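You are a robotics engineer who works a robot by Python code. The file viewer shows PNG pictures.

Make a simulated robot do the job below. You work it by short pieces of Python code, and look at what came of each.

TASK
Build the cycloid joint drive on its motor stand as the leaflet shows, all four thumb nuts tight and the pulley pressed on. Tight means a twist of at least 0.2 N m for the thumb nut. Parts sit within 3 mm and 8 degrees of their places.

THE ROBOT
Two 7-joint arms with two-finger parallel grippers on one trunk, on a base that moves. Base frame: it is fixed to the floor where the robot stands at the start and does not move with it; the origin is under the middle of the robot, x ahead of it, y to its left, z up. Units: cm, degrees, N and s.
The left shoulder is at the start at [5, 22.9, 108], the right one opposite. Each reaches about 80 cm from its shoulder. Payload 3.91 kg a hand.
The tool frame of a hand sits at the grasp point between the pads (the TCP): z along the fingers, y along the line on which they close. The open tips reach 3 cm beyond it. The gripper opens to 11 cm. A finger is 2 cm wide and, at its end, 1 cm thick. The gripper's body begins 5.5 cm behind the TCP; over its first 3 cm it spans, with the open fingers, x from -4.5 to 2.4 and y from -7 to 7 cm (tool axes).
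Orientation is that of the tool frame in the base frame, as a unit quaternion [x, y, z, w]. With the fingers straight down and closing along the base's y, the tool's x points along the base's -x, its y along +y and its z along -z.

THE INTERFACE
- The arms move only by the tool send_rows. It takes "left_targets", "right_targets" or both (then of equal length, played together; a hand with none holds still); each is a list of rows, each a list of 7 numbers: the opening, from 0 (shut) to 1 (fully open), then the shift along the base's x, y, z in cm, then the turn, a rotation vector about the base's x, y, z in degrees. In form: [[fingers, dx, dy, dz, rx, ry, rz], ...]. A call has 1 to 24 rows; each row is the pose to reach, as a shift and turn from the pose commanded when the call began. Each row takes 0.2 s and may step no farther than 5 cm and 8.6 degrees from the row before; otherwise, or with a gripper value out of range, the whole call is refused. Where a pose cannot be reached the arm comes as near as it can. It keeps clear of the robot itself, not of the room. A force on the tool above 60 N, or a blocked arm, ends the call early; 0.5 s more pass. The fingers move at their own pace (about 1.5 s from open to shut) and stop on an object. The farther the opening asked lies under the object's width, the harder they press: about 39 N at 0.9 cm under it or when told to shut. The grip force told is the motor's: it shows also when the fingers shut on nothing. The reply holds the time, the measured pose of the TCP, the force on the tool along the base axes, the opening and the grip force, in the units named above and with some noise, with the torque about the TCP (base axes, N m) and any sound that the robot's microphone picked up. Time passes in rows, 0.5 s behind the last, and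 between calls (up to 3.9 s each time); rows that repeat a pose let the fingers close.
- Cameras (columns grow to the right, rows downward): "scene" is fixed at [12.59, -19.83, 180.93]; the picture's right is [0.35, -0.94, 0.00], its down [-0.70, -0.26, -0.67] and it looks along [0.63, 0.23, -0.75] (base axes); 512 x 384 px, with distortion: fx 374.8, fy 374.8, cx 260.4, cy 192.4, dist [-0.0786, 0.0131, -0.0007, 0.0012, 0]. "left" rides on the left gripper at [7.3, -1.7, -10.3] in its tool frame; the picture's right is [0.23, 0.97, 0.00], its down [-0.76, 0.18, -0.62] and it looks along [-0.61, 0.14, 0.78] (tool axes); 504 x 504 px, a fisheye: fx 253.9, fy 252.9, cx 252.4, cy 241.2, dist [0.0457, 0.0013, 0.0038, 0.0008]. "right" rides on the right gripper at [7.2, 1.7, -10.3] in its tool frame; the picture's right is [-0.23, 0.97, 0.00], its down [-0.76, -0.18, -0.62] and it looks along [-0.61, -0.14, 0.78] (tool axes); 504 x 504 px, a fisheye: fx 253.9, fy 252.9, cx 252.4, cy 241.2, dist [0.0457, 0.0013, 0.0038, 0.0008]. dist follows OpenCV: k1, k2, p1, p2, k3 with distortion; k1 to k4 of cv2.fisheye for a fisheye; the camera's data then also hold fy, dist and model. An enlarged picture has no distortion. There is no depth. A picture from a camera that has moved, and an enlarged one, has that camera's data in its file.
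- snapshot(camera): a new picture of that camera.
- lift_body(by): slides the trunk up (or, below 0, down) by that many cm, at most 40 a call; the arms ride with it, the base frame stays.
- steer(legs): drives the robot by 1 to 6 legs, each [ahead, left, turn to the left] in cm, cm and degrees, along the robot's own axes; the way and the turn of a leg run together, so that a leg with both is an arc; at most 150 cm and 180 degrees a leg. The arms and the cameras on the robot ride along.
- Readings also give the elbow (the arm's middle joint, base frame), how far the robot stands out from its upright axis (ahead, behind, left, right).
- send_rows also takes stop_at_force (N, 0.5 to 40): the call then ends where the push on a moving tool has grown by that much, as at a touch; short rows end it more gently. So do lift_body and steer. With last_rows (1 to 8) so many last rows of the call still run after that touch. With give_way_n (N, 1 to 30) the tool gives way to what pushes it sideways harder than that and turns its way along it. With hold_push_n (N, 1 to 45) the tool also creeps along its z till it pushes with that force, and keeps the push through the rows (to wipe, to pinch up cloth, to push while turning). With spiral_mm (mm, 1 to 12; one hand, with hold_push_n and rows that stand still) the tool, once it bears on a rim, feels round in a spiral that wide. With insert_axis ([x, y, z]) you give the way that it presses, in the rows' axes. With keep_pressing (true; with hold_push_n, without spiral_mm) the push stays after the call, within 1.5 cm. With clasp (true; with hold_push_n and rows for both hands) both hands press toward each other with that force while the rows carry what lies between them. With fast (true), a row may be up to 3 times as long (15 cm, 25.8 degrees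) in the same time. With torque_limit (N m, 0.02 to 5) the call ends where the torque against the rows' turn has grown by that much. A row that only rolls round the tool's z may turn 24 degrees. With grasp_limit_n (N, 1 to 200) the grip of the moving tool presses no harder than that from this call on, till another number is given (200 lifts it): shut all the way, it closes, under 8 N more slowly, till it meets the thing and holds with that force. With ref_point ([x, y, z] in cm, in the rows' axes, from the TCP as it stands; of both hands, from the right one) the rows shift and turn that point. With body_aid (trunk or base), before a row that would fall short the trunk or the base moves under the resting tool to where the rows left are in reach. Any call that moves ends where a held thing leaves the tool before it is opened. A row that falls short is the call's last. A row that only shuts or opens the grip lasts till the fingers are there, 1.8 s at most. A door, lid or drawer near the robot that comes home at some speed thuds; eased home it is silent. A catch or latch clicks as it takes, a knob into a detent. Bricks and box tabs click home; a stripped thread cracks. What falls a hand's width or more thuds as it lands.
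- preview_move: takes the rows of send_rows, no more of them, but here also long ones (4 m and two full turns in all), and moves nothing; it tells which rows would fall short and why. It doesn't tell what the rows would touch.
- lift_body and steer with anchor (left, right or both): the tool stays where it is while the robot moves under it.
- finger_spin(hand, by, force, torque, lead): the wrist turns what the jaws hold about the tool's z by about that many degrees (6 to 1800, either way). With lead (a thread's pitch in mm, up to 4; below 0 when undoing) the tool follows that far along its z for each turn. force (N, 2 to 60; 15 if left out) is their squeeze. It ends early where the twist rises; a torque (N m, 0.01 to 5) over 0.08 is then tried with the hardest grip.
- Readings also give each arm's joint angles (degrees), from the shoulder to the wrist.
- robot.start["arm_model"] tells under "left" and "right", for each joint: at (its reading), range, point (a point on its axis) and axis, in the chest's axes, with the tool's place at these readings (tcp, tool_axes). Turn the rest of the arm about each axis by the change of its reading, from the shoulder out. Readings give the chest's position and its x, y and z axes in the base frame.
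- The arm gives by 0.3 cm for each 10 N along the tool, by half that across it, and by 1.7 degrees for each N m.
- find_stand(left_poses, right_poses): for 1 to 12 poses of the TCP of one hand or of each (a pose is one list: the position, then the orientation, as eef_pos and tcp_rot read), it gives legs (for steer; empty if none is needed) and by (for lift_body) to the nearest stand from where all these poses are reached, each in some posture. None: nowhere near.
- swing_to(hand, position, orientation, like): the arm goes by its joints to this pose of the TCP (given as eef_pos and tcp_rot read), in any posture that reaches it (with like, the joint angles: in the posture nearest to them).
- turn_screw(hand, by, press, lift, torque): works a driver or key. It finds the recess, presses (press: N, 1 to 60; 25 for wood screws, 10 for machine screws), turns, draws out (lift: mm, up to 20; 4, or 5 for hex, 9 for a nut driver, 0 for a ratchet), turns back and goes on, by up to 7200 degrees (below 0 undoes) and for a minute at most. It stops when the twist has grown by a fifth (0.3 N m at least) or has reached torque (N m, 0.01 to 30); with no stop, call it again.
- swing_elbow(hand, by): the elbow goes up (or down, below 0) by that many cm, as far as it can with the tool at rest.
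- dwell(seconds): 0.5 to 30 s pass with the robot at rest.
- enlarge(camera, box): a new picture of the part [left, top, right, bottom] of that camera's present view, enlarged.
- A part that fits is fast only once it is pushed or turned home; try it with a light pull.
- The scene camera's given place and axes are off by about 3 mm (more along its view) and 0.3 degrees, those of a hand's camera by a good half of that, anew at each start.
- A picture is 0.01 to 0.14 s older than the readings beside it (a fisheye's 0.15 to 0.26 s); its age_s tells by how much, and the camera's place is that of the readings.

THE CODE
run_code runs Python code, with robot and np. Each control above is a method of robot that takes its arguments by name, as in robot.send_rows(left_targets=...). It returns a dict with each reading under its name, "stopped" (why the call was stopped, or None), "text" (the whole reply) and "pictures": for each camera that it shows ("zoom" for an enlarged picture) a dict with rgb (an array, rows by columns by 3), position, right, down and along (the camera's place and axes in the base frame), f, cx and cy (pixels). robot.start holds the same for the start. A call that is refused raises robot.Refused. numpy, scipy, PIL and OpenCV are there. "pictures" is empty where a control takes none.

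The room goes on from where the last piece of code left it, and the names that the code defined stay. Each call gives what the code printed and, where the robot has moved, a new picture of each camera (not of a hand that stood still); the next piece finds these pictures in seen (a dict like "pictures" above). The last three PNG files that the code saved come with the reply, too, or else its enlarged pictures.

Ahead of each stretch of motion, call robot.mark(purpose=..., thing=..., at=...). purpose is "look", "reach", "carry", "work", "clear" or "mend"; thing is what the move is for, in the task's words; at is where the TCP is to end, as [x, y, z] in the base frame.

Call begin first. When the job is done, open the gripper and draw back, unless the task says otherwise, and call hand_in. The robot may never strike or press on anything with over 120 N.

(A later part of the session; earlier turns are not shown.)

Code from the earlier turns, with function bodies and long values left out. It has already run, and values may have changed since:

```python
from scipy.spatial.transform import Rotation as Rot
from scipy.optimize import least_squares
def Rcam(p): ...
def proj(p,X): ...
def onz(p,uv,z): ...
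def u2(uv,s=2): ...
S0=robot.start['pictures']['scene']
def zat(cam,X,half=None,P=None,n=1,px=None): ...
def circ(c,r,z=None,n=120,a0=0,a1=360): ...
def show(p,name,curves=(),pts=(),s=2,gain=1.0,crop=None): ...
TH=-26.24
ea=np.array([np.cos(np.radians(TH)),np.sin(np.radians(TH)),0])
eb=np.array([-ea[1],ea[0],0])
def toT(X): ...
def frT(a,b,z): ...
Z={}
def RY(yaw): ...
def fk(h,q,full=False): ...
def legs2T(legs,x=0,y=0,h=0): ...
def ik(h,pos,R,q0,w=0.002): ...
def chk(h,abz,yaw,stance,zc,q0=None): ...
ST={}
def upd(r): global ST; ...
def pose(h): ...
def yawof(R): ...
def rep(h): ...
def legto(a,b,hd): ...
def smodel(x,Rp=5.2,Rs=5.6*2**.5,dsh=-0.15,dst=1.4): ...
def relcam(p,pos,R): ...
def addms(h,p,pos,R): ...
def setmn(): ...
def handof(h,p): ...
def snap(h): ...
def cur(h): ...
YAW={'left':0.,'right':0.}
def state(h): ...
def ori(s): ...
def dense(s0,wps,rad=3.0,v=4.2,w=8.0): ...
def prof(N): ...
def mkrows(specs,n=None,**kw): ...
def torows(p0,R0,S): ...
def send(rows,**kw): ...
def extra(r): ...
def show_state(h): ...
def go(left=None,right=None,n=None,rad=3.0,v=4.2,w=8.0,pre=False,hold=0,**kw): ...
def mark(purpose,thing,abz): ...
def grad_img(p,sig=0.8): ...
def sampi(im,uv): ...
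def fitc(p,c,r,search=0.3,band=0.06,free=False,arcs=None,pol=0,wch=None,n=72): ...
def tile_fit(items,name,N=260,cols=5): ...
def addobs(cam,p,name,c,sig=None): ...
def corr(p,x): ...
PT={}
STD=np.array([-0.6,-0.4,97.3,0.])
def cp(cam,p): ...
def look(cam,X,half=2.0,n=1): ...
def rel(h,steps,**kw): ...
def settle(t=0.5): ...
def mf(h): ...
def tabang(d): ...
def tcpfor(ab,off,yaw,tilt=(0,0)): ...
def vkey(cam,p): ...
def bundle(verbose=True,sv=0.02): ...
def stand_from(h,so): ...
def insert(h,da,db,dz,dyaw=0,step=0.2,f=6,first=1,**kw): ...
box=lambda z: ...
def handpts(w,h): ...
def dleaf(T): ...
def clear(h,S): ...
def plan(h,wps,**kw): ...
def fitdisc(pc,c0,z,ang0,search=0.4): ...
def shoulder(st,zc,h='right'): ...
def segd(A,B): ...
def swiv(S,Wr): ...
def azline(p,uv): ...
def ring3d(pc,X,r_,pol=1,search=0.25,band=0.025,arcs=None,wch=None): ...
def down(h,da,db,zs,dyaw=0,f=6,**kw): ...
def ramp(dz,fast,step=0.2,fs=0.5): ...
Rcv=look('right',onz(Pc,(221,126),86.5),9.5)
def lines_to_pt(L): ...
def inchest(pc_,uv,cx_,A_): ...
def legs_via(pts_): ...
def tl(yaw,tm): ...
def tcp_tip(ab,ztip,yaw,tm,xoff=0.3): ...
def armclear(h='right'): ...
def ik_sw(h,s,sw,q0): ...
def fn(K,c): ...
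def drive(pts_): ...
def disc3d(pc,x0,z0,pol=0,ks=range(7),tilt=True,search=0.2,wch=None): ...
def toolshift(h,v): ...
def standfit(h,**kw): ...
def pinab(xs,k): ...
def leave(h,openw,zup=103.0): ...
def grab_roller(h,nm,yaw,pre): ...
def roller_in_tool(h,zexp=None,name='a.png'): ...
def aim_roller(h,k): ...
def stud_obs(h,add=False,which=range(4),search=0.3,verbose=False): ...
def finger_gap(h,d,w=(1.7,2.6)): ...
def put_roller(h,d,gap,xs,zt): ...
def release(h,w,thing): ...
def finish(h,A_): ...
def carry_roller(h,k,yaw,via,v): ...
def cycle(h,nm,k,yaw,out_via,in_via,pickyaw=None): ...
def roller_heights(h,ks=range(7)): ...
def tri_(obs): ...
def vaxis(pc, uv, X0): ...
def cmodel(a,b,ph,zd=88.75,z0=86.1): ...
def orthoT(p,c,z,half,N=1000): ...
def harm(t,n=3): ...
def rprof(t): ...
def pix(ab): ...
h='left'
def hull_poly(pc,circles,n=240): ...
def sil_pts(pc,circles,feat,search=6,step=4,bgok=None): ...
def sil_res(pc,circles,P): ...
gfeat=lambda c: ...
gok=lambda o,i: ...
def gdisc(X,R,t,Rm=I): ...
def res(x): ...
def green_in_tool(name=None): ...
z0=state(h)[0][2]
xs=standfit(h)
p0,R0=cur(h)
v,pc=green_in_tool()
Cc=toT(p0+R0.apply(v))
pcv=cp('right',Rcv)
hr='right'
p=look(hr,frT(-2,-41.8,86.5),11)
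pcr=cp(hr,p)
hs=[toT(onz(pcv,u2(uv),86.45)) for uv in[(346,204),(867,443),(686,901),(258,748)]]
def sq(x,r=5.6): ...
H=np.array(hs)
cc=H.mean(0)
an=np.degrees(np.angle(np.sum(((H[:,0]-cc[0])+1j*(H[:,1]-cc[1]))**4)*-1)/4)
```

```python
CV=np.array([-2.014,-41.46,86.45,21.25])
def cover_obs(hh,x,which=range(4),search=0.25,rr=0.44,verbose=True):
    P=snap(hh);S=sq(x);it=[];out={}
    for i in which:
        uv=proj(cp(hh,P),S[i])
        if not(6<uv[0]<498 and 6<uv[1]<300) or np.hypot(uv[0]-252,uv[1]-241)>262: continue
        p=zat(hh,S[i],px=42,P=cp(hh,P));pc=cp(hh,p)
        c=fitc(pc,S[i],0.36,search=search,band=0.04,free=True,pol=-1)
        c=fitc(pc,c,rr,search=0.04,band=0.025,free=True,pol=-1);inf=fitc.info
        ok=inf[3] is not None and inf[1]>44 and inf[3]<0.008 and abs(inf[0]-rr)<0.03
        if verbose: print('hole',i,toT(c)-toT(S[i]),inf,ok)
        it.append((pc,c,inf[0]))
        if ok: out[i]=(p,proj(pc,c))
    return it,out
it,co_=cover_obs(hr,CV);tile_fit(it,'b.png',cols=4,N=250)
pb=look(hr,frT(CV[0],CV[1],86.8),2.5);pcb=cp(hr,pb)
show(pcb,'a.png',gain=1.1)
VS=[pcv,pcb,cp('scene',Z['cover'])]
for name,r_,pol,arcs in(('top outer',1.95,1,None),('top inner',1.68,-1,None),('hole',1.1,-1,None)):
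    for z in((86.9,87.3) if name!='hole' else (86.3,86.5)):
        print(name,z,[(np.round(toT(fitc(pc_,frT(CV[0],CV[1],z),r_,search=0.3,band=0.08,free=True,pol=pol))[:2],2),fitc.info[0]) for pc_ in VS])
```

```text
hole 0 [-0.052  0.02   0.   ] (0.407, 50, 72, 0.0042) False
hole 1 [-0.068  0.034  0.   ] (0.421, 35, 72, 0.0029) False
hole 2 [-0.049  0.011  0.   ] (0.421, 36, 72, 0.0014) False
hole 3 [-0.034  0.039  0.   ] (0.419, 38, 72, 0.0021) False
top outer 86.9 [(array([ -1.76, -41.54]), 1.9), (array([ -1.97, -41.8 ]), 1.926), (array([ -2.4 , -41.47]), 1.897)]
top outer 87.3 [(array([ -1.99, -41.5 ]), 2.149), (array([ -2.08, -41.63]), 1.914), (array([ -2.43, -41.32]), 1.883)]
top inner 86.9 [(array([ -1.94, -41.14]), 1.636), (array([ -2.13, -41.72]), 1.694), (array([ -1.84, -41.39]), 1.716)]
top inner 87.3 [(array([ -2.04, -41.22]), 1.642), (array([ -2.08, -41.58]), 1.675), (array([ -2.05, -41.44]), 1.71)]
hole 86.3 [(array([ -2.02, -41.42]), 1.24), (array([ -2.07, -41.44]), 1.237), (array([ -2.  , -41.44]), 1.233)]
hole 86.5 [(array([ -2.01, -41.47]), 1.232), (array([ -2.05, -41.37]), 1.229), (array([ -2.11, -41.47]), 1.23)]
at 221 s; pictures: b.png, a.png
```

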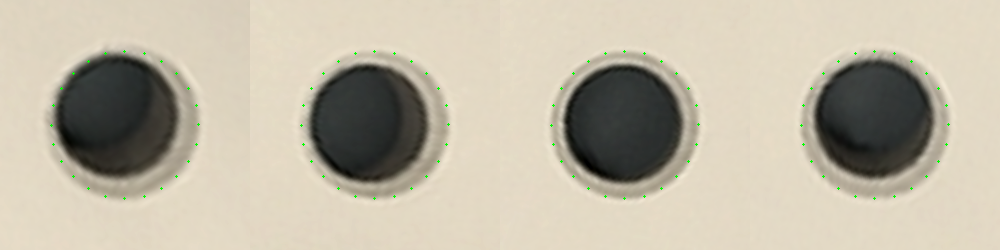

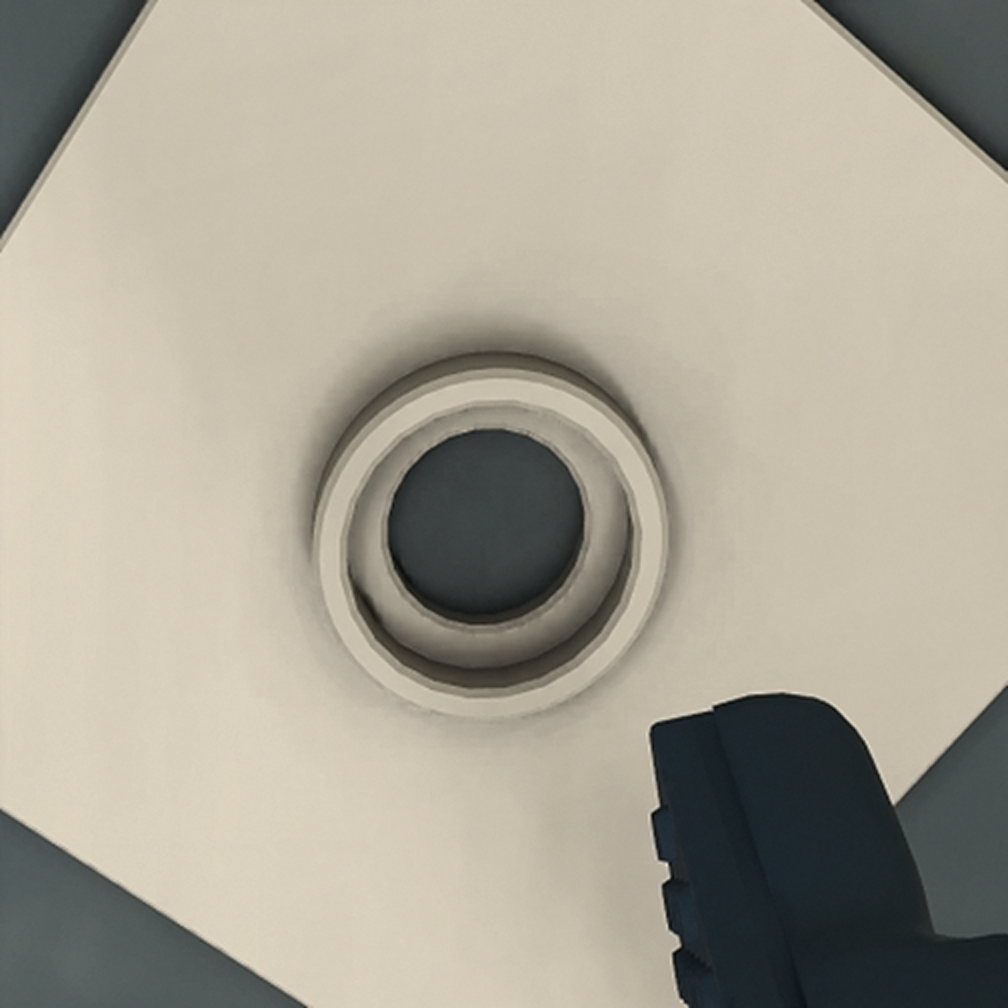

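```python
p=look('left',PT['n1']-[0,0,0.5],1.6);pcn=cp('left',p);Ln1=p;print(toT(pcn['position']))
c=fitc(pcn,PT['n1'],0.335,search=0.4,band=0.04,free=True,pol=0);print(toT(c),fitc.info)
show(pcn,'a.png',curves=[circ(c,0.335),circ(c,1.2),circ(c-[0,0,1.25],1.2)],gain=2.0)
p=zat('scene',PT['n2'],px=32,P=cp('scene',S0));show(p,'b.png',gain=2)
print([k for k in Z.keys()])
```

```text
[ -6.827  -4.442 109.367]
[-12.931   7.71   87.382] (0.344, 72, 72, 0.0046)
['washer', 'green', 'r1', 'r2', 'r3', 'n1', 'r4', 'n2', 'bear', 'pulley', 'r5', 'r6', 'r7', 'n3', 'n4', 'cover', 'ocam', 'odisc', 'bdisc']
at 221 s; pictures: a.png, b.png
```

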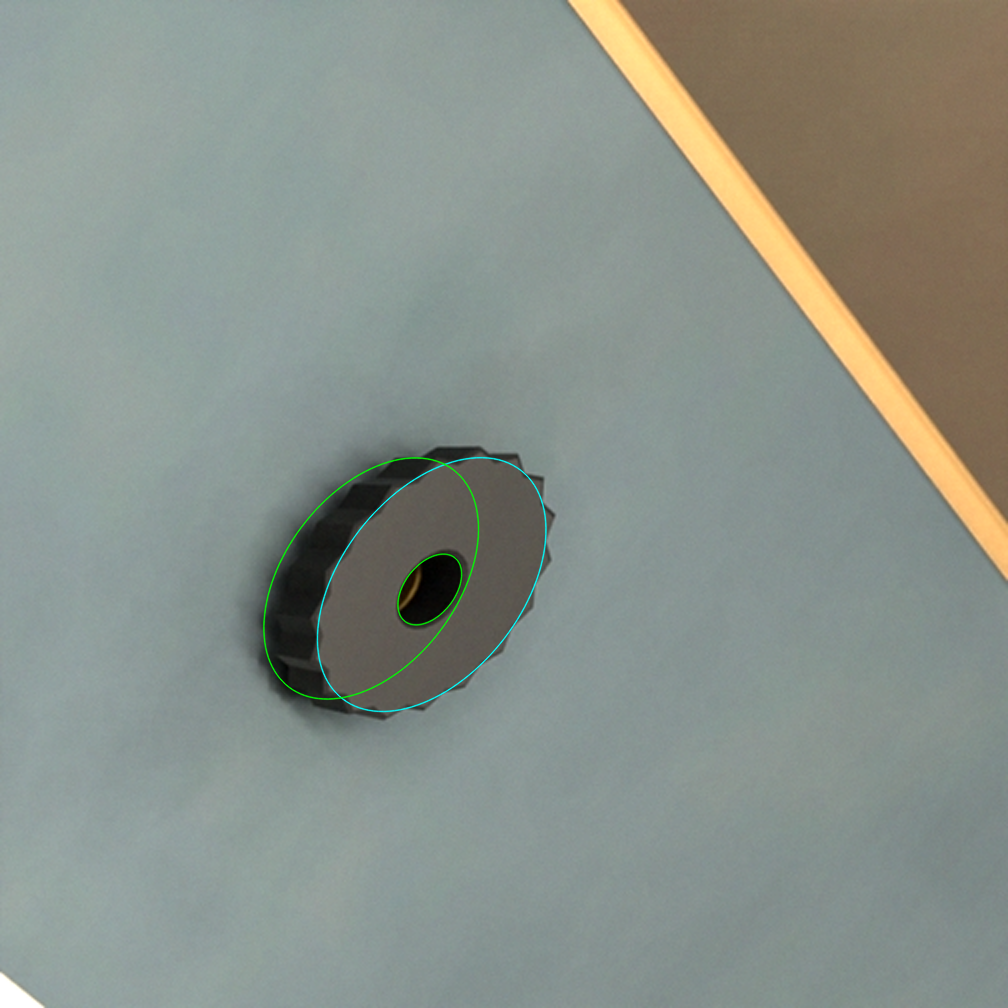

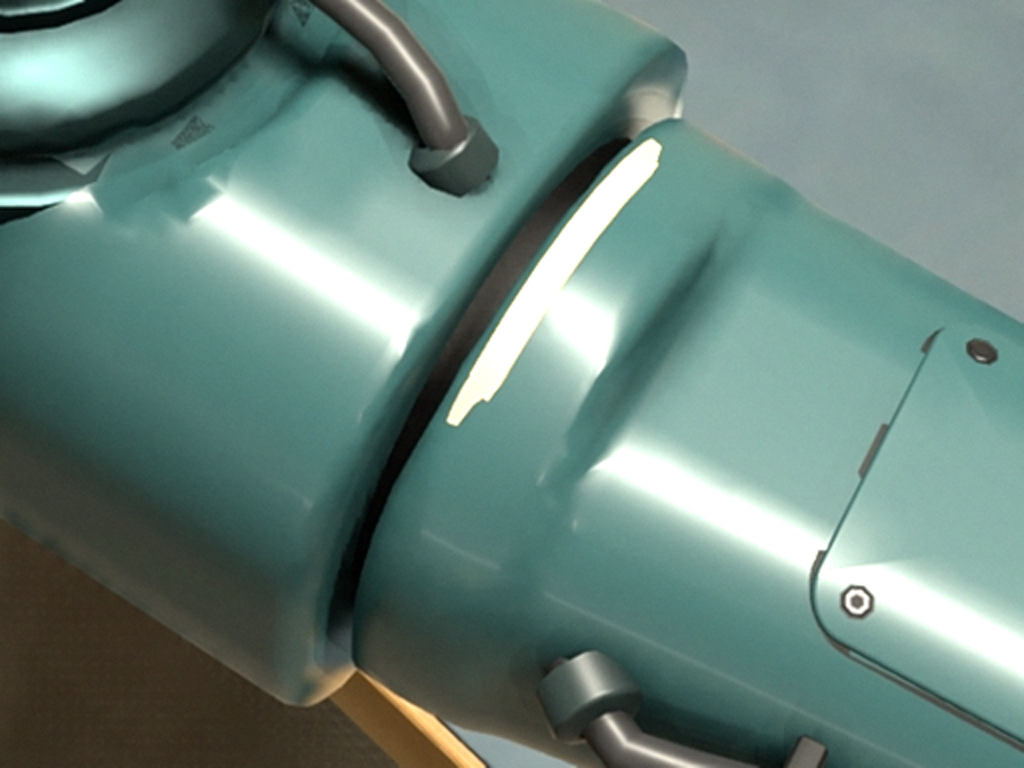

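```python
s0=state('left')[0];N1=np.array([-12.9,7.73])
wl=[(s0[0],s0[1],104.2,s0[3],3.4),(N1[0]-0.3,N1[1],104.0,0,4.4),(N1[0],N1[1],90.0,0,4.4)]
CV=np.array([-2.05,-41.44,86.5,21.25])
wr=[(CV[0],CV[1],98,-100.6,6.0),(CV[0],CV[1],90.5,-100.6,6.0)]
plan('left',wl,rad=2.5);plan('right',wr)
```

```text
leaflet [12.6 13.8 16.5 19.4 22.4 25.3 24.5 22.9 22.  20.9 20.3] 
stand [0.  2.1 3.8 3.7 3.7 5.1 4.9 4.8 1.8 1.2 1.2] 
wall min 40.25765426504208
N 11 left hand would fall short: row 6, 7 (row 6: joint 4 at its end (1 is at the shoulder); short by 0.8 cm and 1.0 degrees; another posture of the arm reaches the last pose; with body_aid the robot looks for a place from which the rows are in reach)
leaflet [31.3 31.5 31.8 32.1 31.7 31.1 30.8] 
stand [28.2 27.3 26.5 26.1 25.3 24.7 24.5] 
wall min 40.34933603627379
N 7 every row is in reach
at 221 s; pictures: scene
```

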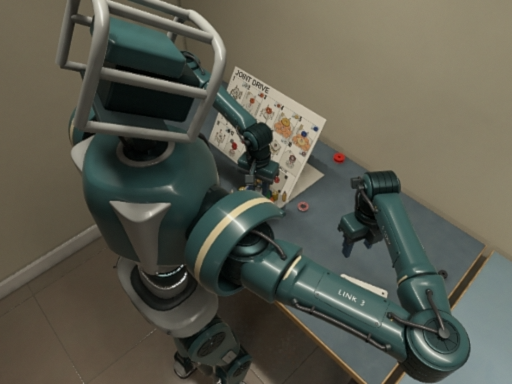

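```python
wl=[(s0[0],s0[1],103.6,s0[3],3.4),(-13.3,-0.5,103.2,0,4.4),(-13.5,3.5,96.0,0,4.4),(N1[0]-0.1,N1[1],92.8,0,4.4),(N1[0],N1[1],90.0,0,4.4)]
plan('left',wl,rad=2.5,v=3.8)
out,N=mkrows({'left':wl},rad=2.5,v=3.8);print(out['left'][2][:,:5].round(1))
print(ST.get('chest_position'),[k for k in ST.keys()])
```

```text
leaflet [12.6 13.8 16.8 20.2 23.6 25.  23.7 22.7 21.9 20.9 20.3] 
stand [0.  2.  3.1 3.  3.8 5.2 5.2 3.6 1.7 1.2 1.2] 
wall min 40.25696231425402
N 11 left hand would fall short: row 6, 7, 8, 9, 10 (row 6: the arm would meet the robot's body; short by 0.8 cm and 1.0 degrees; another posture of the arm reaches the last pose; with body_aid the robot looks for a place from which the rows are in reach)
[[ -0.5  -0.5 100.2  18.4   3.4]
 [ -0.6  -0.5 102.4  18.2   3.4]
 [ -3.3  -0.5 103.5  14.3   3.6]
 [ -7.1  -0.5 103.4   8.9   3.9]
 [-10.8  -0.5 103.3   3.6   4.2]
 [-13.3   0.5 101.3   0.    4.4]
 [-13.4   2.4  98.1   0.    4.4]
 [-13.4   4.7  95.1   0.    4.4]
 [-13.1   7.1  93.    0.    4.4]
 [-12.9   7.7  91.1   0.    4.4]
 [-12.9   7.7  90.    0.    4.4]]
None ['stopped', 'time', 'left_eef_pos', 'left_tcp_rot', 'left_force', 'left_moment', 'left_width', 'left_finger_force', 'left_joint angles', 'left_elbow', 'right_eef_pos', 'right_tcp_rot', 'right_force', 'right_moment', 'right_width', 'right_finger_force', 'right_joint angles', 'right_elbow', 'trunk travel left (down, up)', 'robot x, y, heading', 'stands out', 'chest position', 'chest axes', 'arm_model', "left joints allow a turn about the tool's z of", "right joints allow a turn about the tool's z of", 'left_mean force', 'right_mean force', 'stops so far', 'stopped in leg 1', 'stopped in row 10 (right hand)', 'stopped in row 10 (left hand)', 'stopped in row 14 (left hand)']
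at 221 s; pictures: scene
```

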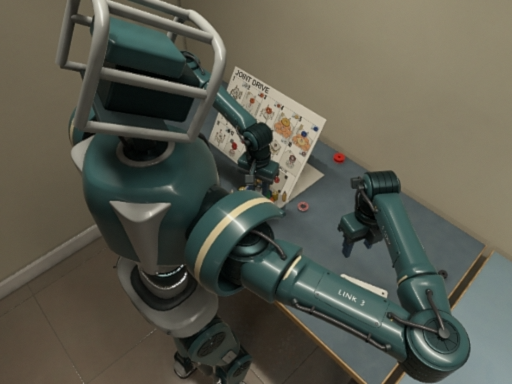

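```python
for yw in(-35,-50):
    wl=[(s0[0],s0[1],103.6,s0[3],3.4),(-11.5,3.0,102.6,yw*0.8,4.4),(-13.6,6.5,96.0,yw,4.4),(N1[0]-0.1,N1[1],92.8,yw,4.4),(N1[0],N1[1],90.0,yw,4.4)]
    plan('left',wl,rad=2.5,v=3.8)
    wl2=[(s0[0],s0[1],103.6,s0[3],3.4),(-7,11.5,102.6,yw*0.8,4.4),(-11.5,11.0,95.0,yw,4.4),(N1[0],N1[1]+0.2,92.2,yw,4.4),(N1[0],N1[1],90.0,yw,4.4)]
    plan('left',wl2,rad=2.5,v=3.8)
print(ST['chest position'],ST['stands out'])
```

```text
leaflet [12.6 13.7 15.8 17.7 19.3 20.5 21.6 22.5 22.2 21.6 20.6 20.1 19.5] 
stand [0.  1.9 3.  2.9 2.7 2.6 2.4 2.3 2.9 4.1 1.6 1.3 1.3] 
wall min 40.257158619165665
N 13 every row is in reach
leaflet [12.6 13.8 15.3 16.6 17.6 18.2 18.7 19.2 19.2 19.5 20.  20.  19.5] 
stand [0.  2.  3.  2.9 2.7 2.5 2.4 2.2 3.5 3.7 1.9 1.4 1.3] 
wall min 40.25693136747518
N 13 every row is in reach
leaflet [12.6 13.7 15.5 17.  18.3 19.2 20.  20.9 21.7 22.2 21.7 21.1 20.1 19.3 18.8] 
stand [0.  1.8 2.9 3.  2.8 2.7 2.6 2.5 2.2 2.  2.3 3.2 1.2 0.5 0.5] 
wall min 40.25738141503889
N 15 every row is in reach
leaflet [12.6 13.7 15.1 16.1 17.  17.4 17.8 18.2 18.6 18.9 18.8 19.1 19.6 19.3 18.8] 
stand [0.  1.9 3.  3.  2.8 2.7 2.6 2.4 2.3 2.8 4.2 3.4 1.1 0.5 0.5] 
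wall min 40.25720971135455
N 15 every row is in reach
[48.99, 17.24, 128.06] [40.5, 29.5, 40.1, 59.3]
at 221 s; pictures: scene
```

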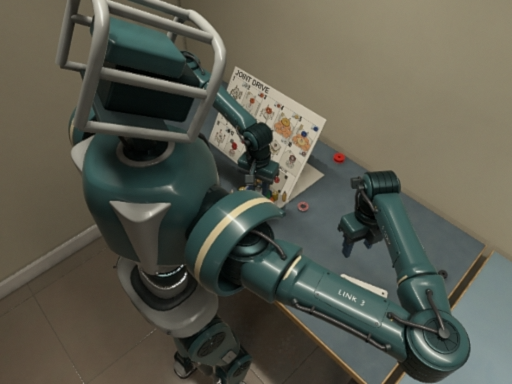

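```python
yw=-35
wl=[(s0[0],s0[1],104.0,s0[3],3.4),(-11.5,3.0,102.6,yw*0.8,4.4),(-13.6,6.5,96.0,yw,4.4),(N1[0]-0.1,N1[1],92.8,yw,4.4),(N1[0],N1[1],90.0,yw,4.4)]
mark("reach","cover plate",(CV[0],CV[1],89.6))
go(left=wl,right=wr,rad=2.5,v=3.8)
settle()
def coverfit(hh,x0,tilt=False,which=range(4),search=0.25,zp=0.3):
    it,ob=cover_obs(hh,x0,which=which,search=search,rr=0.42)
    tile_fit(it,'b.png',cols=4,N=250)
    if len(ob)<2: return None
    s=least_squares(lambda x:np.r_[np.concatenate([proj(cp(hh,p),sq(x)[i])-uv for i,(p,uv) in ob.items()]),(x[2]-x0[2])/0.15*zp],x0)
    print('cover',s.x,list(ob),'res %.2f'%s.fun.std());return s.x
xc=coverfit('right',CV)
def nutfit(hh,X,name=None):
    p=look(hh,X,1.6);pc=cp(hh,p)
    c=fitc(pc,X,0.338,search=0.45,band=0.04,free=True,pol=-1);inf=fitc.info
    c3=pc['position']+(c-pc['position'])*0.338/inf[0]
    p0,R0=cur(hh);print('nut',toT(c),inf,'by size',toT(c3),'in tool',R0.inv().apply(c-p0))
    if name: show(pc,name,curves=[circ(c,inf[0]),circ(c,1.2),circ(c-[0,0,1.2],1.2)],gain=1.8)
    return c,pc
cn,pcn=nutfit('left',frT(N1[0],N1[1],87.3),'a.png')
```

```text
>> left joints allow a turn about the tool's z of: [80.0, -340.0] | right joints allow a turn about the tool's z of: [200.0, -140.0] | stops so far: 1
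left pos [-12.694   7.906  89.992] yaw -35.16 tilt [0.25 0.15] w 4.36 gf 0.0 F [ 0.6 -0.  -0.3] M [0.02, -0.06, -0.02] q [  77.   36. -126.  133. -129.   68. -108.] el [ -6.  34. 121.]
right pos [ -2.157 -41.31   90.491] yaw -100.43 tilt [0.08 0.17] w 5.99 gf 0.0 F [ 0.4 -0.2 -0.2] M [-0.02, -0.01, -0.01] q [  63.   78.  -98.  115. -112.   62.  -35.] el [-22. -59. 124.]
hole 0 [-0.04  0.13  0.  ] (0.42, 40, 72, 0.0068) False
hole 1 [-0.123  0.133  0.   ] (0.42, 51, 72, 0.0012) True
hole 2 [-0.113  0.08   0.   ] (0.421, 72, 72, 0.0009) True
hole 3 [-0.075  0.088  0.   ] (0.417, 59, 72, 0.0028) True
cover [ -2.159 -41.359  86.442  21.304] [1, 2, 3] res 0.21
nut [-12.806   7.897  87.3  ] (0.368, 69, 72, 0.0033) by size [-13.362   8.119  88.355] in tool [ 0.037 -0.081  2.682]
at 225 s; pictures: scene, right, left, b.png, a.png
```

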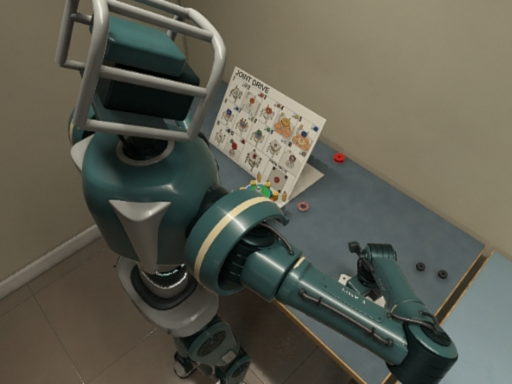

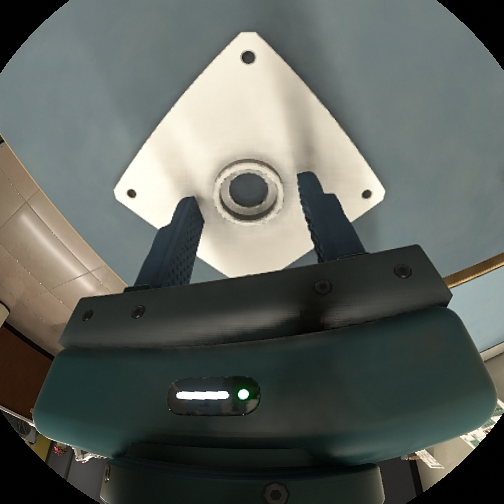

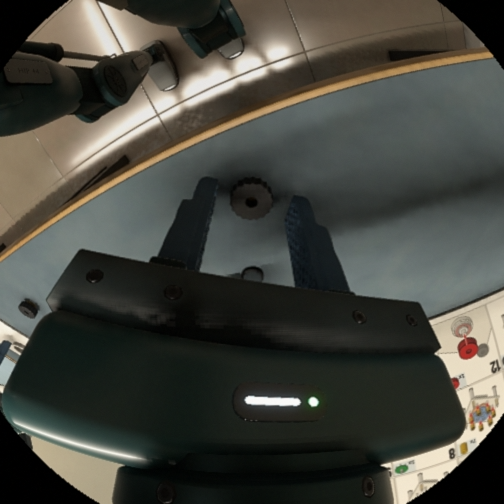

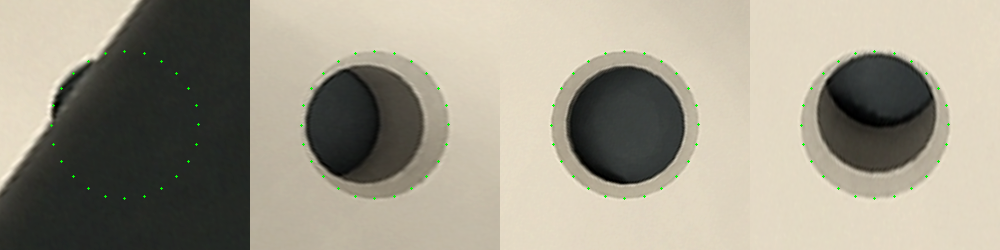

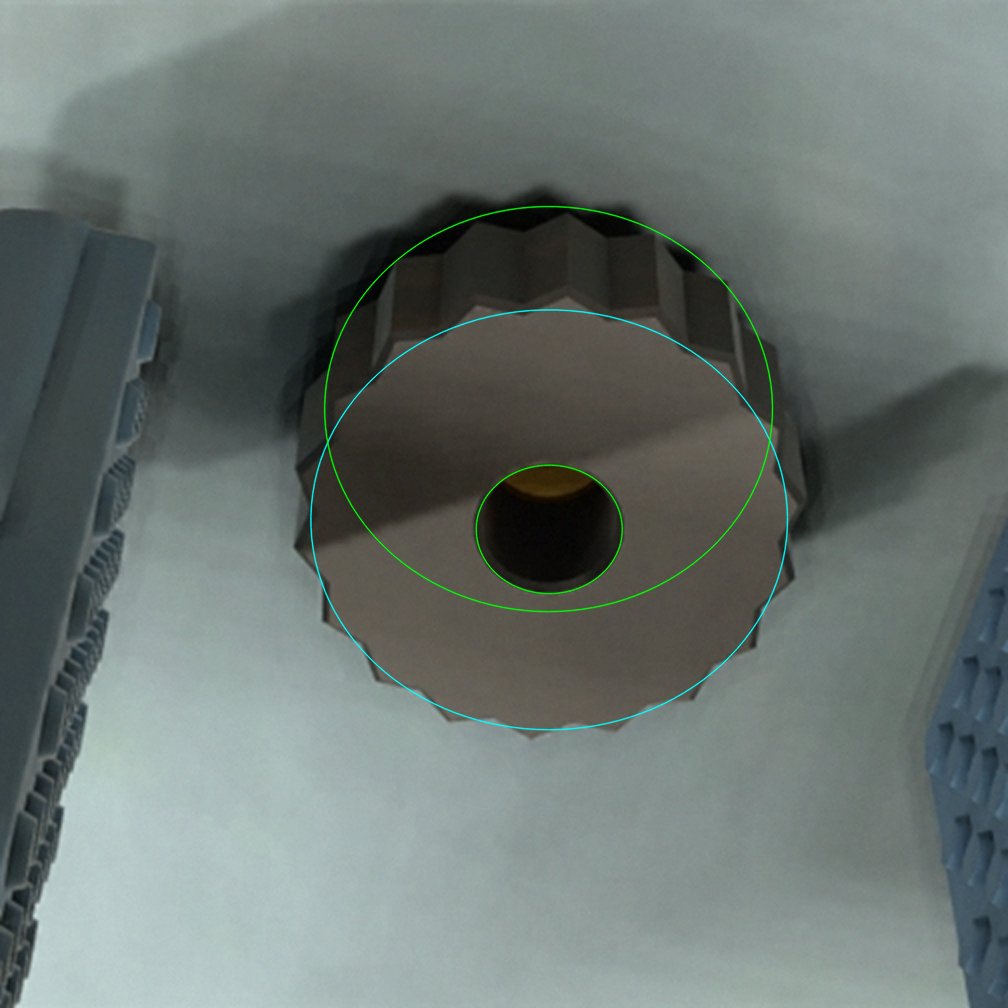

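```python
def rel2(steps,**kw):
    rows={}
    for hh,st in steps.items():
        rr=[]
        for s in st:
            s=np.r_[s,np.zeros(7-len(s))]
            rr.append([float(np.clip(s[0]/11,0,1))]+[float(x) for x in np.r_[s[1]*ea+s[2]*eb+[0,0,s[3]],s[5]*ea+s[6]*eb+[0,0,s[4]]]])
        YAW[hh]+=s[4];rows[hh]=rr
    r=send(rows,**kw);print(' | '.join(x for x in extra(r).split(' | ') if 'joints allow' not in x))
    for hh in steps: show_state(hh)
    return r
pl,Rl=cur('left');vl=Rl.inv().apply(cn-pl);dl=toolshift('left',[vl[0],vl[1],0])
pr,Rr=cur('right');vr=Rr.inv().apply(frT(*xc[:3])-pr);dr=toolshift('right',[vr[0],vr[1],0]);print(vl,vr)
dzr=-(vr[2]-3.12);dzl=-0.65
r=rel2({'left':[(3.9,dl[0],dl[1],dzl/2),(3.3,dl[0],dl[1],dzl),(3.3,dl[0],dl[1],dzl),(0,dl[0],dl[1],dzl)],
        'right':[(5.5,dr[0],dr[1],dzr*0.55),(5.0,dr[0],dr[1],dzr),(5.0,dr[0],dr[1],dzr),(0,dr[0],dr[1],dzr)]},grasp_limit_n=200)
settle();print(mf('left'),mf('right'))
xc=coverfit('right',xc,which=[1,2,3]);pr,Rr=cur('right');print('cover in tool',Rr.inv().apply(frT(*xc[:3])-pr),xc[3]-state('right')[0][3])
cn,pcn=nutfit('left',cn,'a.png')
show(cp('right',look('right',pr+Rr.apply([0,0,2.8]),3.5)),'c.png')
```

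```text
[ 0.037 -0.081  2.682] [-0.034  0.016  4.027]
stops so far: 1
left pos [-12.78    7.673  89.246] yaw -35.12 tilt [0.35 0.16] w 2.46 gf 38.7 F [ 0.1 -1.1 -0.1] M [-0.02, 0.02, 0.0] q [  76.   35. -126.  132. -130.   68. -108.] el [ -6.  34. 121.]
right pos [ -2.187 -41.415  89.72 ] yaw -100.54 tilt [0.04 0.23] w 4.26 gf 38.8 F [-0.2 -0.2  0. ] M [-0.03, 0.04, 0.02] q [  62.   77.  -98.  114. -112.   61.  -35.] el [-22. -59. 124.]
[0.1  0.15 0.66] [-0.02  0.26  0.19]
hole 1 [-0.014 -0.047  0.   ] (0.423, 58, 72, 0.0024) True
hole 2 [-0.023  0.005  0.   ] (0.425, 72, 72, 0.0011) True
hole 3 [-0.082 -0.003  0.   ] (0.419, 64, 72, 0.0038) True
cover [ -2.19  -41.352  86.509  21.246] [1, 2, 3] res 0.12
cover in tool [ 0.062 -0.002  3.211] 121.77559767929893
nut [-12.842   7.718  87.3  ] (0.364, 68, 72, 0.0037) by size [-13.33    7.906  88.172] in tool [ 0.065 -0.008  1.947]
at 227 s; pictures: scene, right, left, b.png, a.png, c.png
```

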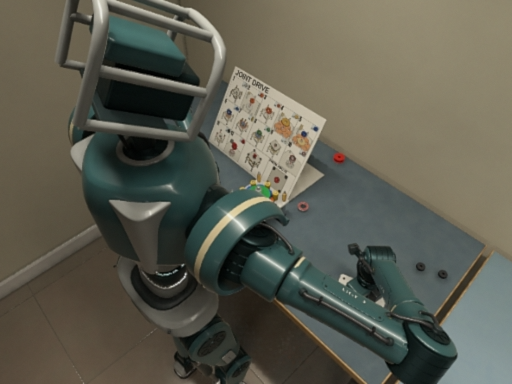

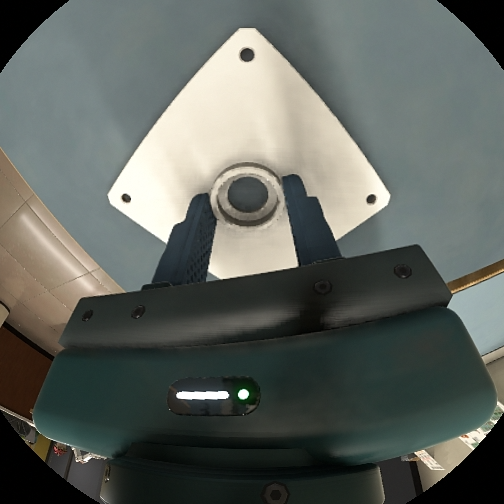

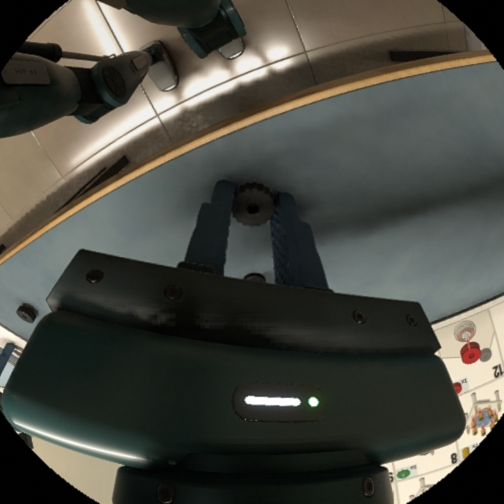

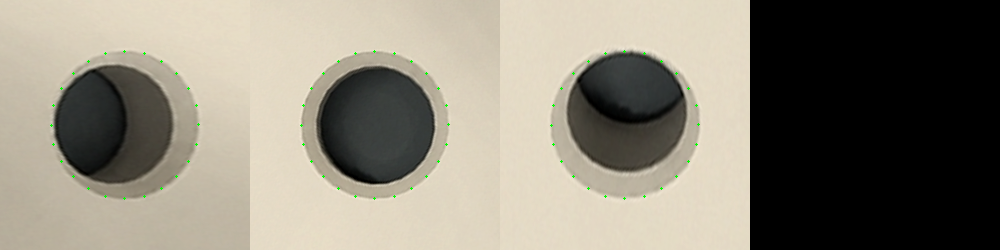

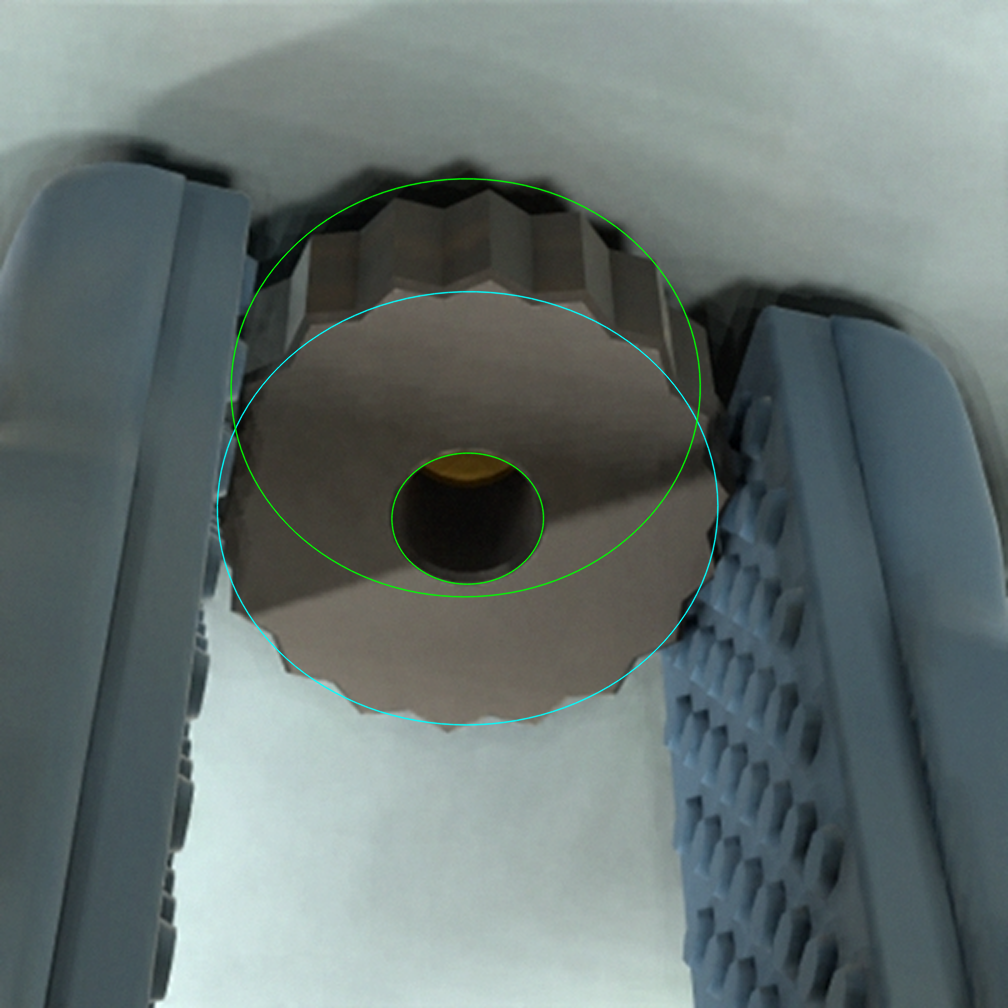

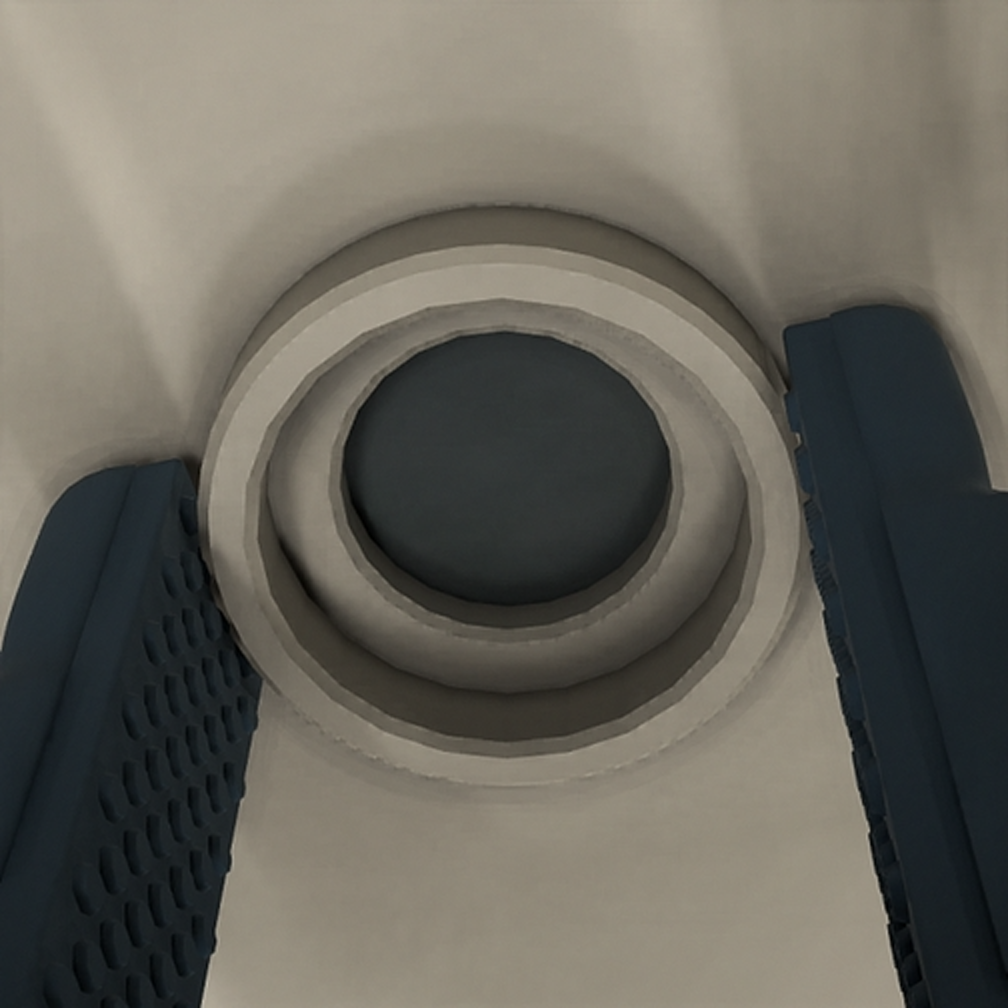

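```python
CT=np.array([0.062,-0.002,3.211]);NT={'left':np.array([0.065,-0.008,1.947])}
sl=state('left')[0];sr=state('right')[0]
wl=[(sl[0],sl[1],92.5,-35,0),(-11,17,95,-35,0),(-5,24,104,-35,0)]
yp=STD[3]-121.78
t=tcpfor([-0.44,-0.46],CT,yp)
wr=[(sr[0],sr[1],98,sr[3],0),(-1.2,-27,104.8,-108,0),(t[0],t[1],104.8,yp,0),(t[0],t[1],102.15,yp,0)]
plan('left',wl,rad=2.5,v=3.5);plan('right',wr,rad=2.5,v=3.5)
out,N=mkrows({'left':wl,'right':wr},rad=2.5,v=3.5);print(np.c_[out['left'][2][:,:3],out['right'][2][:,:4]].round(1))
```

```text
leaflet [19.5 20.4 20.6 20.6 20.3 19.8 19.6 19.5 19.4 19.4] 
stand [ 1.2  1.6  2.5  4.   6.6  9.  11.4 13.8 15.5 16.3] 
wall min 44.420503544694846
N 10 every row is in reach
leaflet [30.9 31.2 31.9 31.4 29.2 27.  25.  23.2 21.2 19.2 17.7 16.6 16.1 15.7 15.  14.9 14.1 13.6] 
stand [24.5 24.8 25.5 25.3 23.4 21.7 20.5 19.6 16.7 13.4 10.3  7.3  5.1  4.4  4.4  4.2  2.7  1.8] 
wall min 37.07919532877208
N 18 every row is in reach
[[ -12.8    7.7   89.7   -2.2  -41.4   90.7 -100.5]
 [ -12.8    7.7   90.6   -2.2  -41.4   92.6 -100.5]
 [ -12.7    8.    92.    -2.2  -41.4   95.5 -100.5]
 [ -12.5    9.3   92.9   -2.1  -40.1   98.5 -101.2]
 [ -12.2   10.8   93.3   -1.9  -37.1  100.  -102.8]
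 [ -11.9   12.4   93.8   -1.7  -34.   101.5 -104.4]
 [ -11.6   14.    94.2   -1.5  -31.   102.9 -105.9]
 [ -11.3   15.5   94.6   -1.3  -27.9  104.3 -107.5]
 [ -10.8   16.9   95.4   -1.1  -24.6  104.8 -109.2]
 [ -10.1   18.    96.3   -1.   -21.2  104.8 -111. ]
 [  -9.4   18.9   97.5   -0.9  -17.8  104.8 -112.7]
 [  -8.6   19.8   98.6   -0.9  -14.4  104.8 -114.5]
 [  -7.8   20.7   99.8   -0.8  -11.   104.8 -116.2]
 [  -7.1   21.6  100.9   -0.7   -7.7  104.8 -117.9]
 [  -6.3   22.5  102.    -0.6   -4.3  104.8 -119.7]
 [  -5.7   23.2  103.    -0.5   -1.4  104.6 -121.1]
 [  -5.2   23.7  103.7   -0.5   -0.5  103.1 -121.6]
 [  -5.    24.   104.    -0.5   -0.5  102.2 -121.6]]
at 227 s; pictures: scene
```

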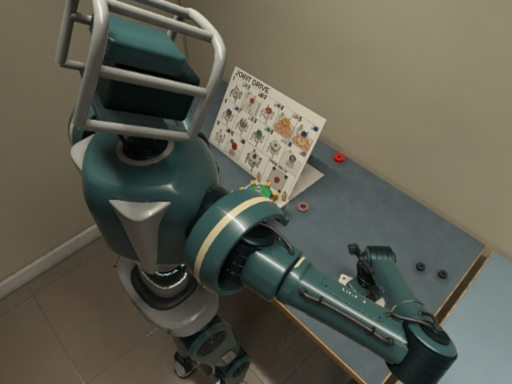

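```python
mark("carry","cover plate",(t[0],t[1],100.0))
go(left=wl,right=wr,rad=2.5,v=3.5)
settle();print(mf('right'))
h='right';pr,Rr=cur(h)
def cover3d(search=0.3):
    """6-dof of the held cover from three holes"""
    pr,Rr=cur('right');x0=np.r_[toT(pr+Rr.apply(CT)),state('right')[0][3]+121.78]
    it,ob=cover_obs('right',x0,which=[1,2,3],search=search,rr=0.42,verbose=False);tile_fit(it,'b.png',cols=3,N=330)
    print([ (round(i[2],3)) for i in it],list(ob))
    return x0,ob
x0,ob=cover3d()
print('expected',x0)
p=look(h,frT(x0[0],x0[1],x0[2]),2.6);pc=cp(h,p)
show(pc,'a.png',curves=[circ(frT(*x0[:3]),1.3),circ(frT(STD[0],STD[1],99.0),0.38)])
p=look(h,sq(x0)[2],0.6);show(cp(h,p),'c.png',curves=[circ(sq(x0)[2],0.42),circ(smodel(STD,dst=0)[10],0.2)])
```

```text
>> left joints allow a turn about the tool's z of: [10.0, -330.0] | right joints allow a turn about the tool's z of: [140.0, -210.0] | stops so far: 1
left pos [ -5.115  24.026 104.112] yaw -34.95 tilt [-0.07 -0.22] w 2.46 gf 38.8 F [ 0.3  0.3 -0.5] M [0.01, 0.0, 0.01] q [ 102.   78. -115.  135.  -98.   79. -160.] el [-24.  47. 129.]
right pos [ -0.334  -0.422 102.055] yaw -121.60 tilt [ 0.12 -0.29] w 4.26 gf 38.5 F [-0.1 -0.  -1.1] M [0.03, -0.01, 0.0] q [  78.    8.  -92.  102. -102.   89.   36.] el [ -0. -30. 122.]
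[-0.05 -0.49 -0.61]
[0.409, 0.424, 0.414] [1, 2, 3]
expected [-0.298 -0.37  98.866  0.218]
at 232 s; pictures: scene, right, left, b.png, a.png, c.png
```

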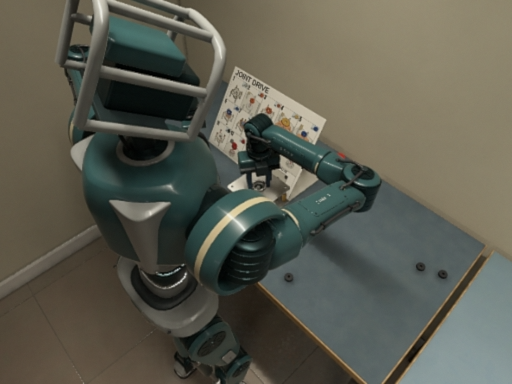

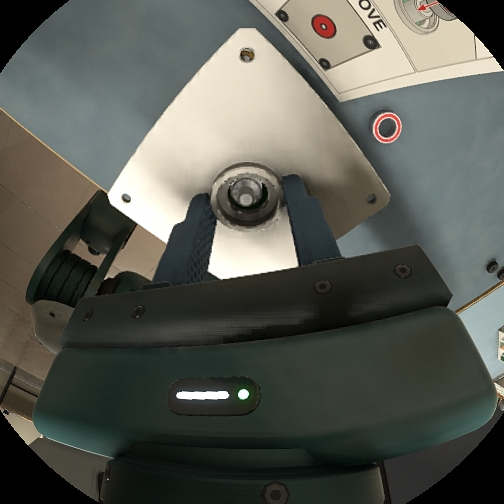

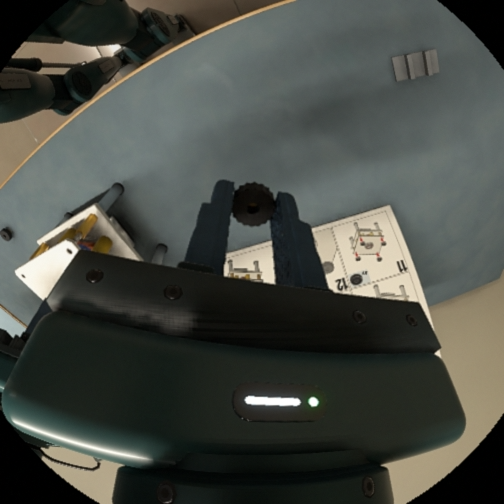

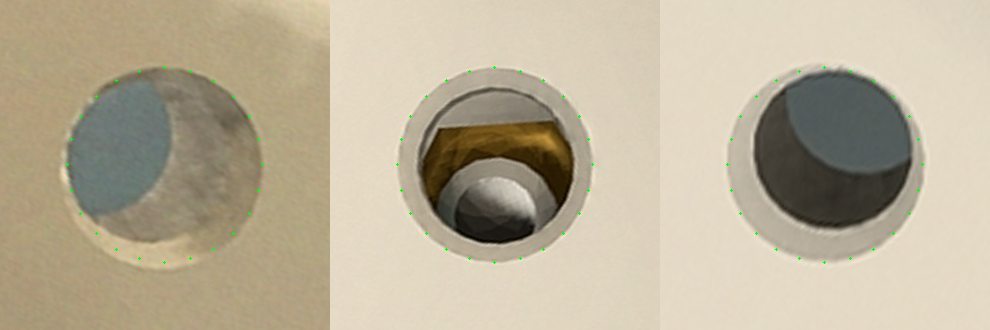

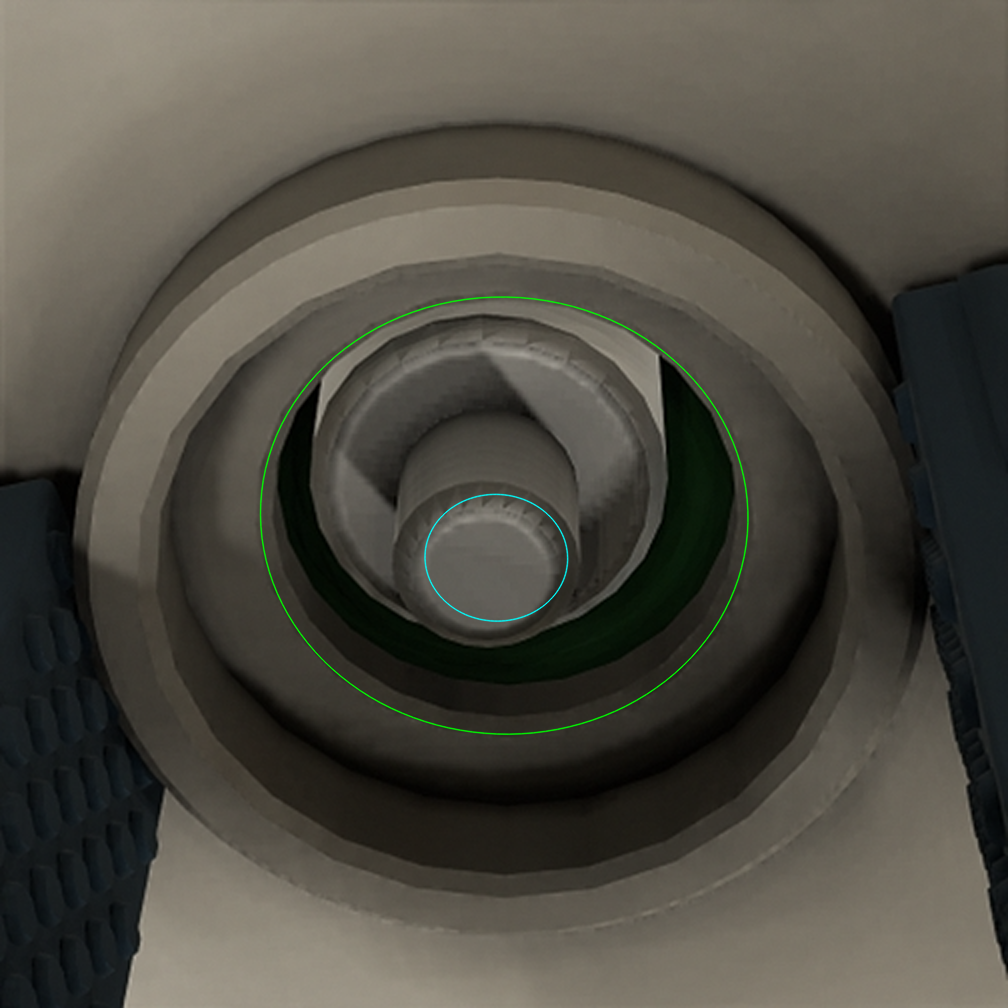

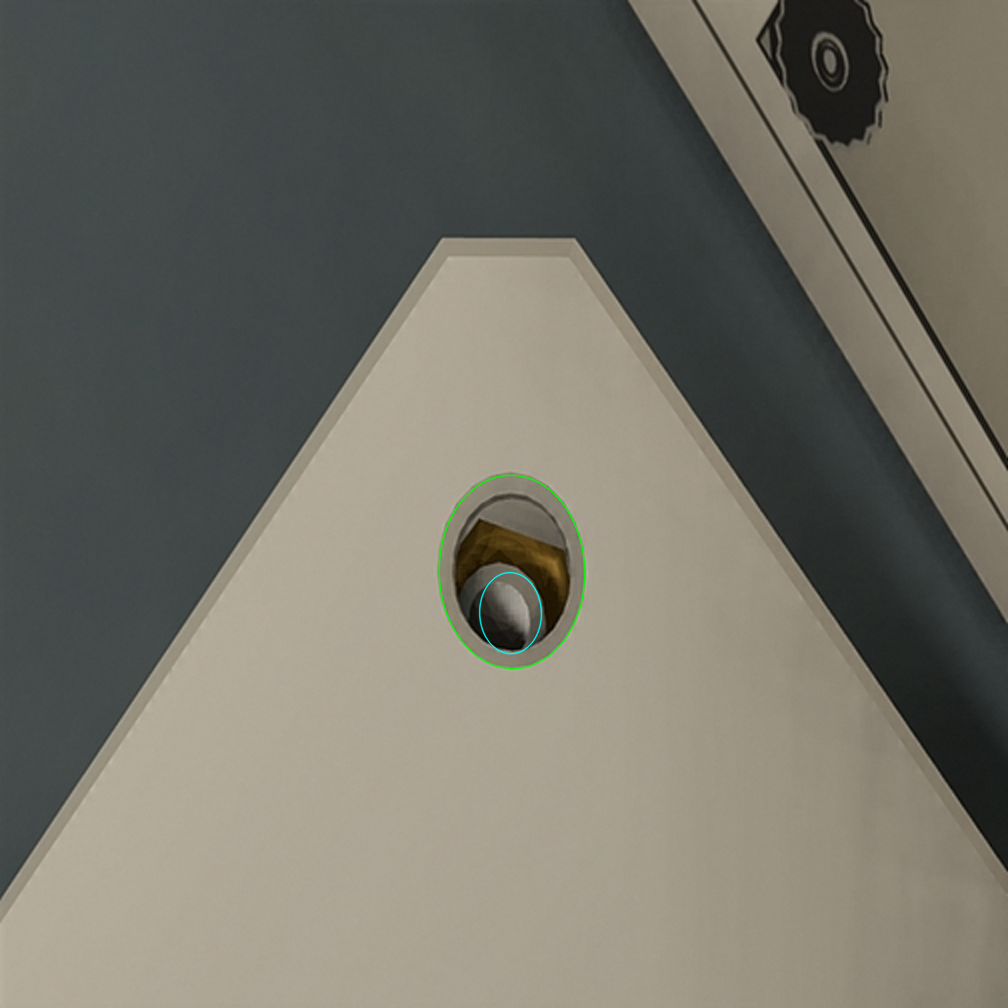

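```python
def cover_align(name='a.png'):
    pr,Rr=cur('right');x0=np.r_[toT(pr+Rr.apply(CT)),state('right')[0][3]+121.78]
    P=snap('right');Hn=sq(x0)[2]
    p=zat('right',Hn,px=42,P=cp('right',P));pcH=cp('right',p)
    ch=fitc(pcH,Hn,0.42,search=0.08,band=0.025,free=True,pol=-1);print('hole moved',toT(ch)-toT(Hn),fitc.info)
    Sx=smodel(STD,dst=0)[10]
    cs=fitc(pcH,Sx,0.2,search=0.15,band=0.025,free=True,pol=0,arcs=[(TH+45-110,TH+45+110)]);i1=fitc.info
    cs2=fitc(pcH,cs-[0,0,0.1],0.3,search=0.03,band=0.025,free=False,pol=0,arcs=[(TH+45-80,TH+45+80)]);print('stud',toT(cs),i1,toT(cs2),fitc.info)
    p=look('right',frT(x0[0],x0[1],98.5),1.6);pcS=cp('right',p)
    c1=fitc(pcS,frT(STD[0],STD[1],98.85),0.5,search=0.15,band=0.03,free=True,pol=0);i1=fitc.info
    c2=fitc(pcS,frT(STD[0],STD[1],97.9),1.0,search=0.15,band=0.03,free=True,pol=0);print('stub',toT(c1),i1,'shaft',toT(c2),fitc.info)
    tile_fit([(pcH,cs,0.2),(pcH,cs2,0.3),(pcS,c1,0.5),(pcS,c2,1.0)],name,cols=2,N=450)
    return x0,ch,cs,c1,c2,pcS
x0,ch,cs,c1,c2,pcS=cover_align()
```

```text
hole moved [0.002 0.007 0.   ] (0.424, 72, 72, 0.001)
stud [ 5.158  5.211 97.366] (0.233, 30, 44, 0.005) [ 5.202  5.193 97.266] (0.3, 20, 32, 0.0066)
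stub [-0.541 -0.467 98.85 ] (0.505, 67, 72, 0.0021) shaft [-0.537 -0.461 97.9  ] (1.008, 65, 72, 0.0033)
at 232 s; pictures: a.png
```

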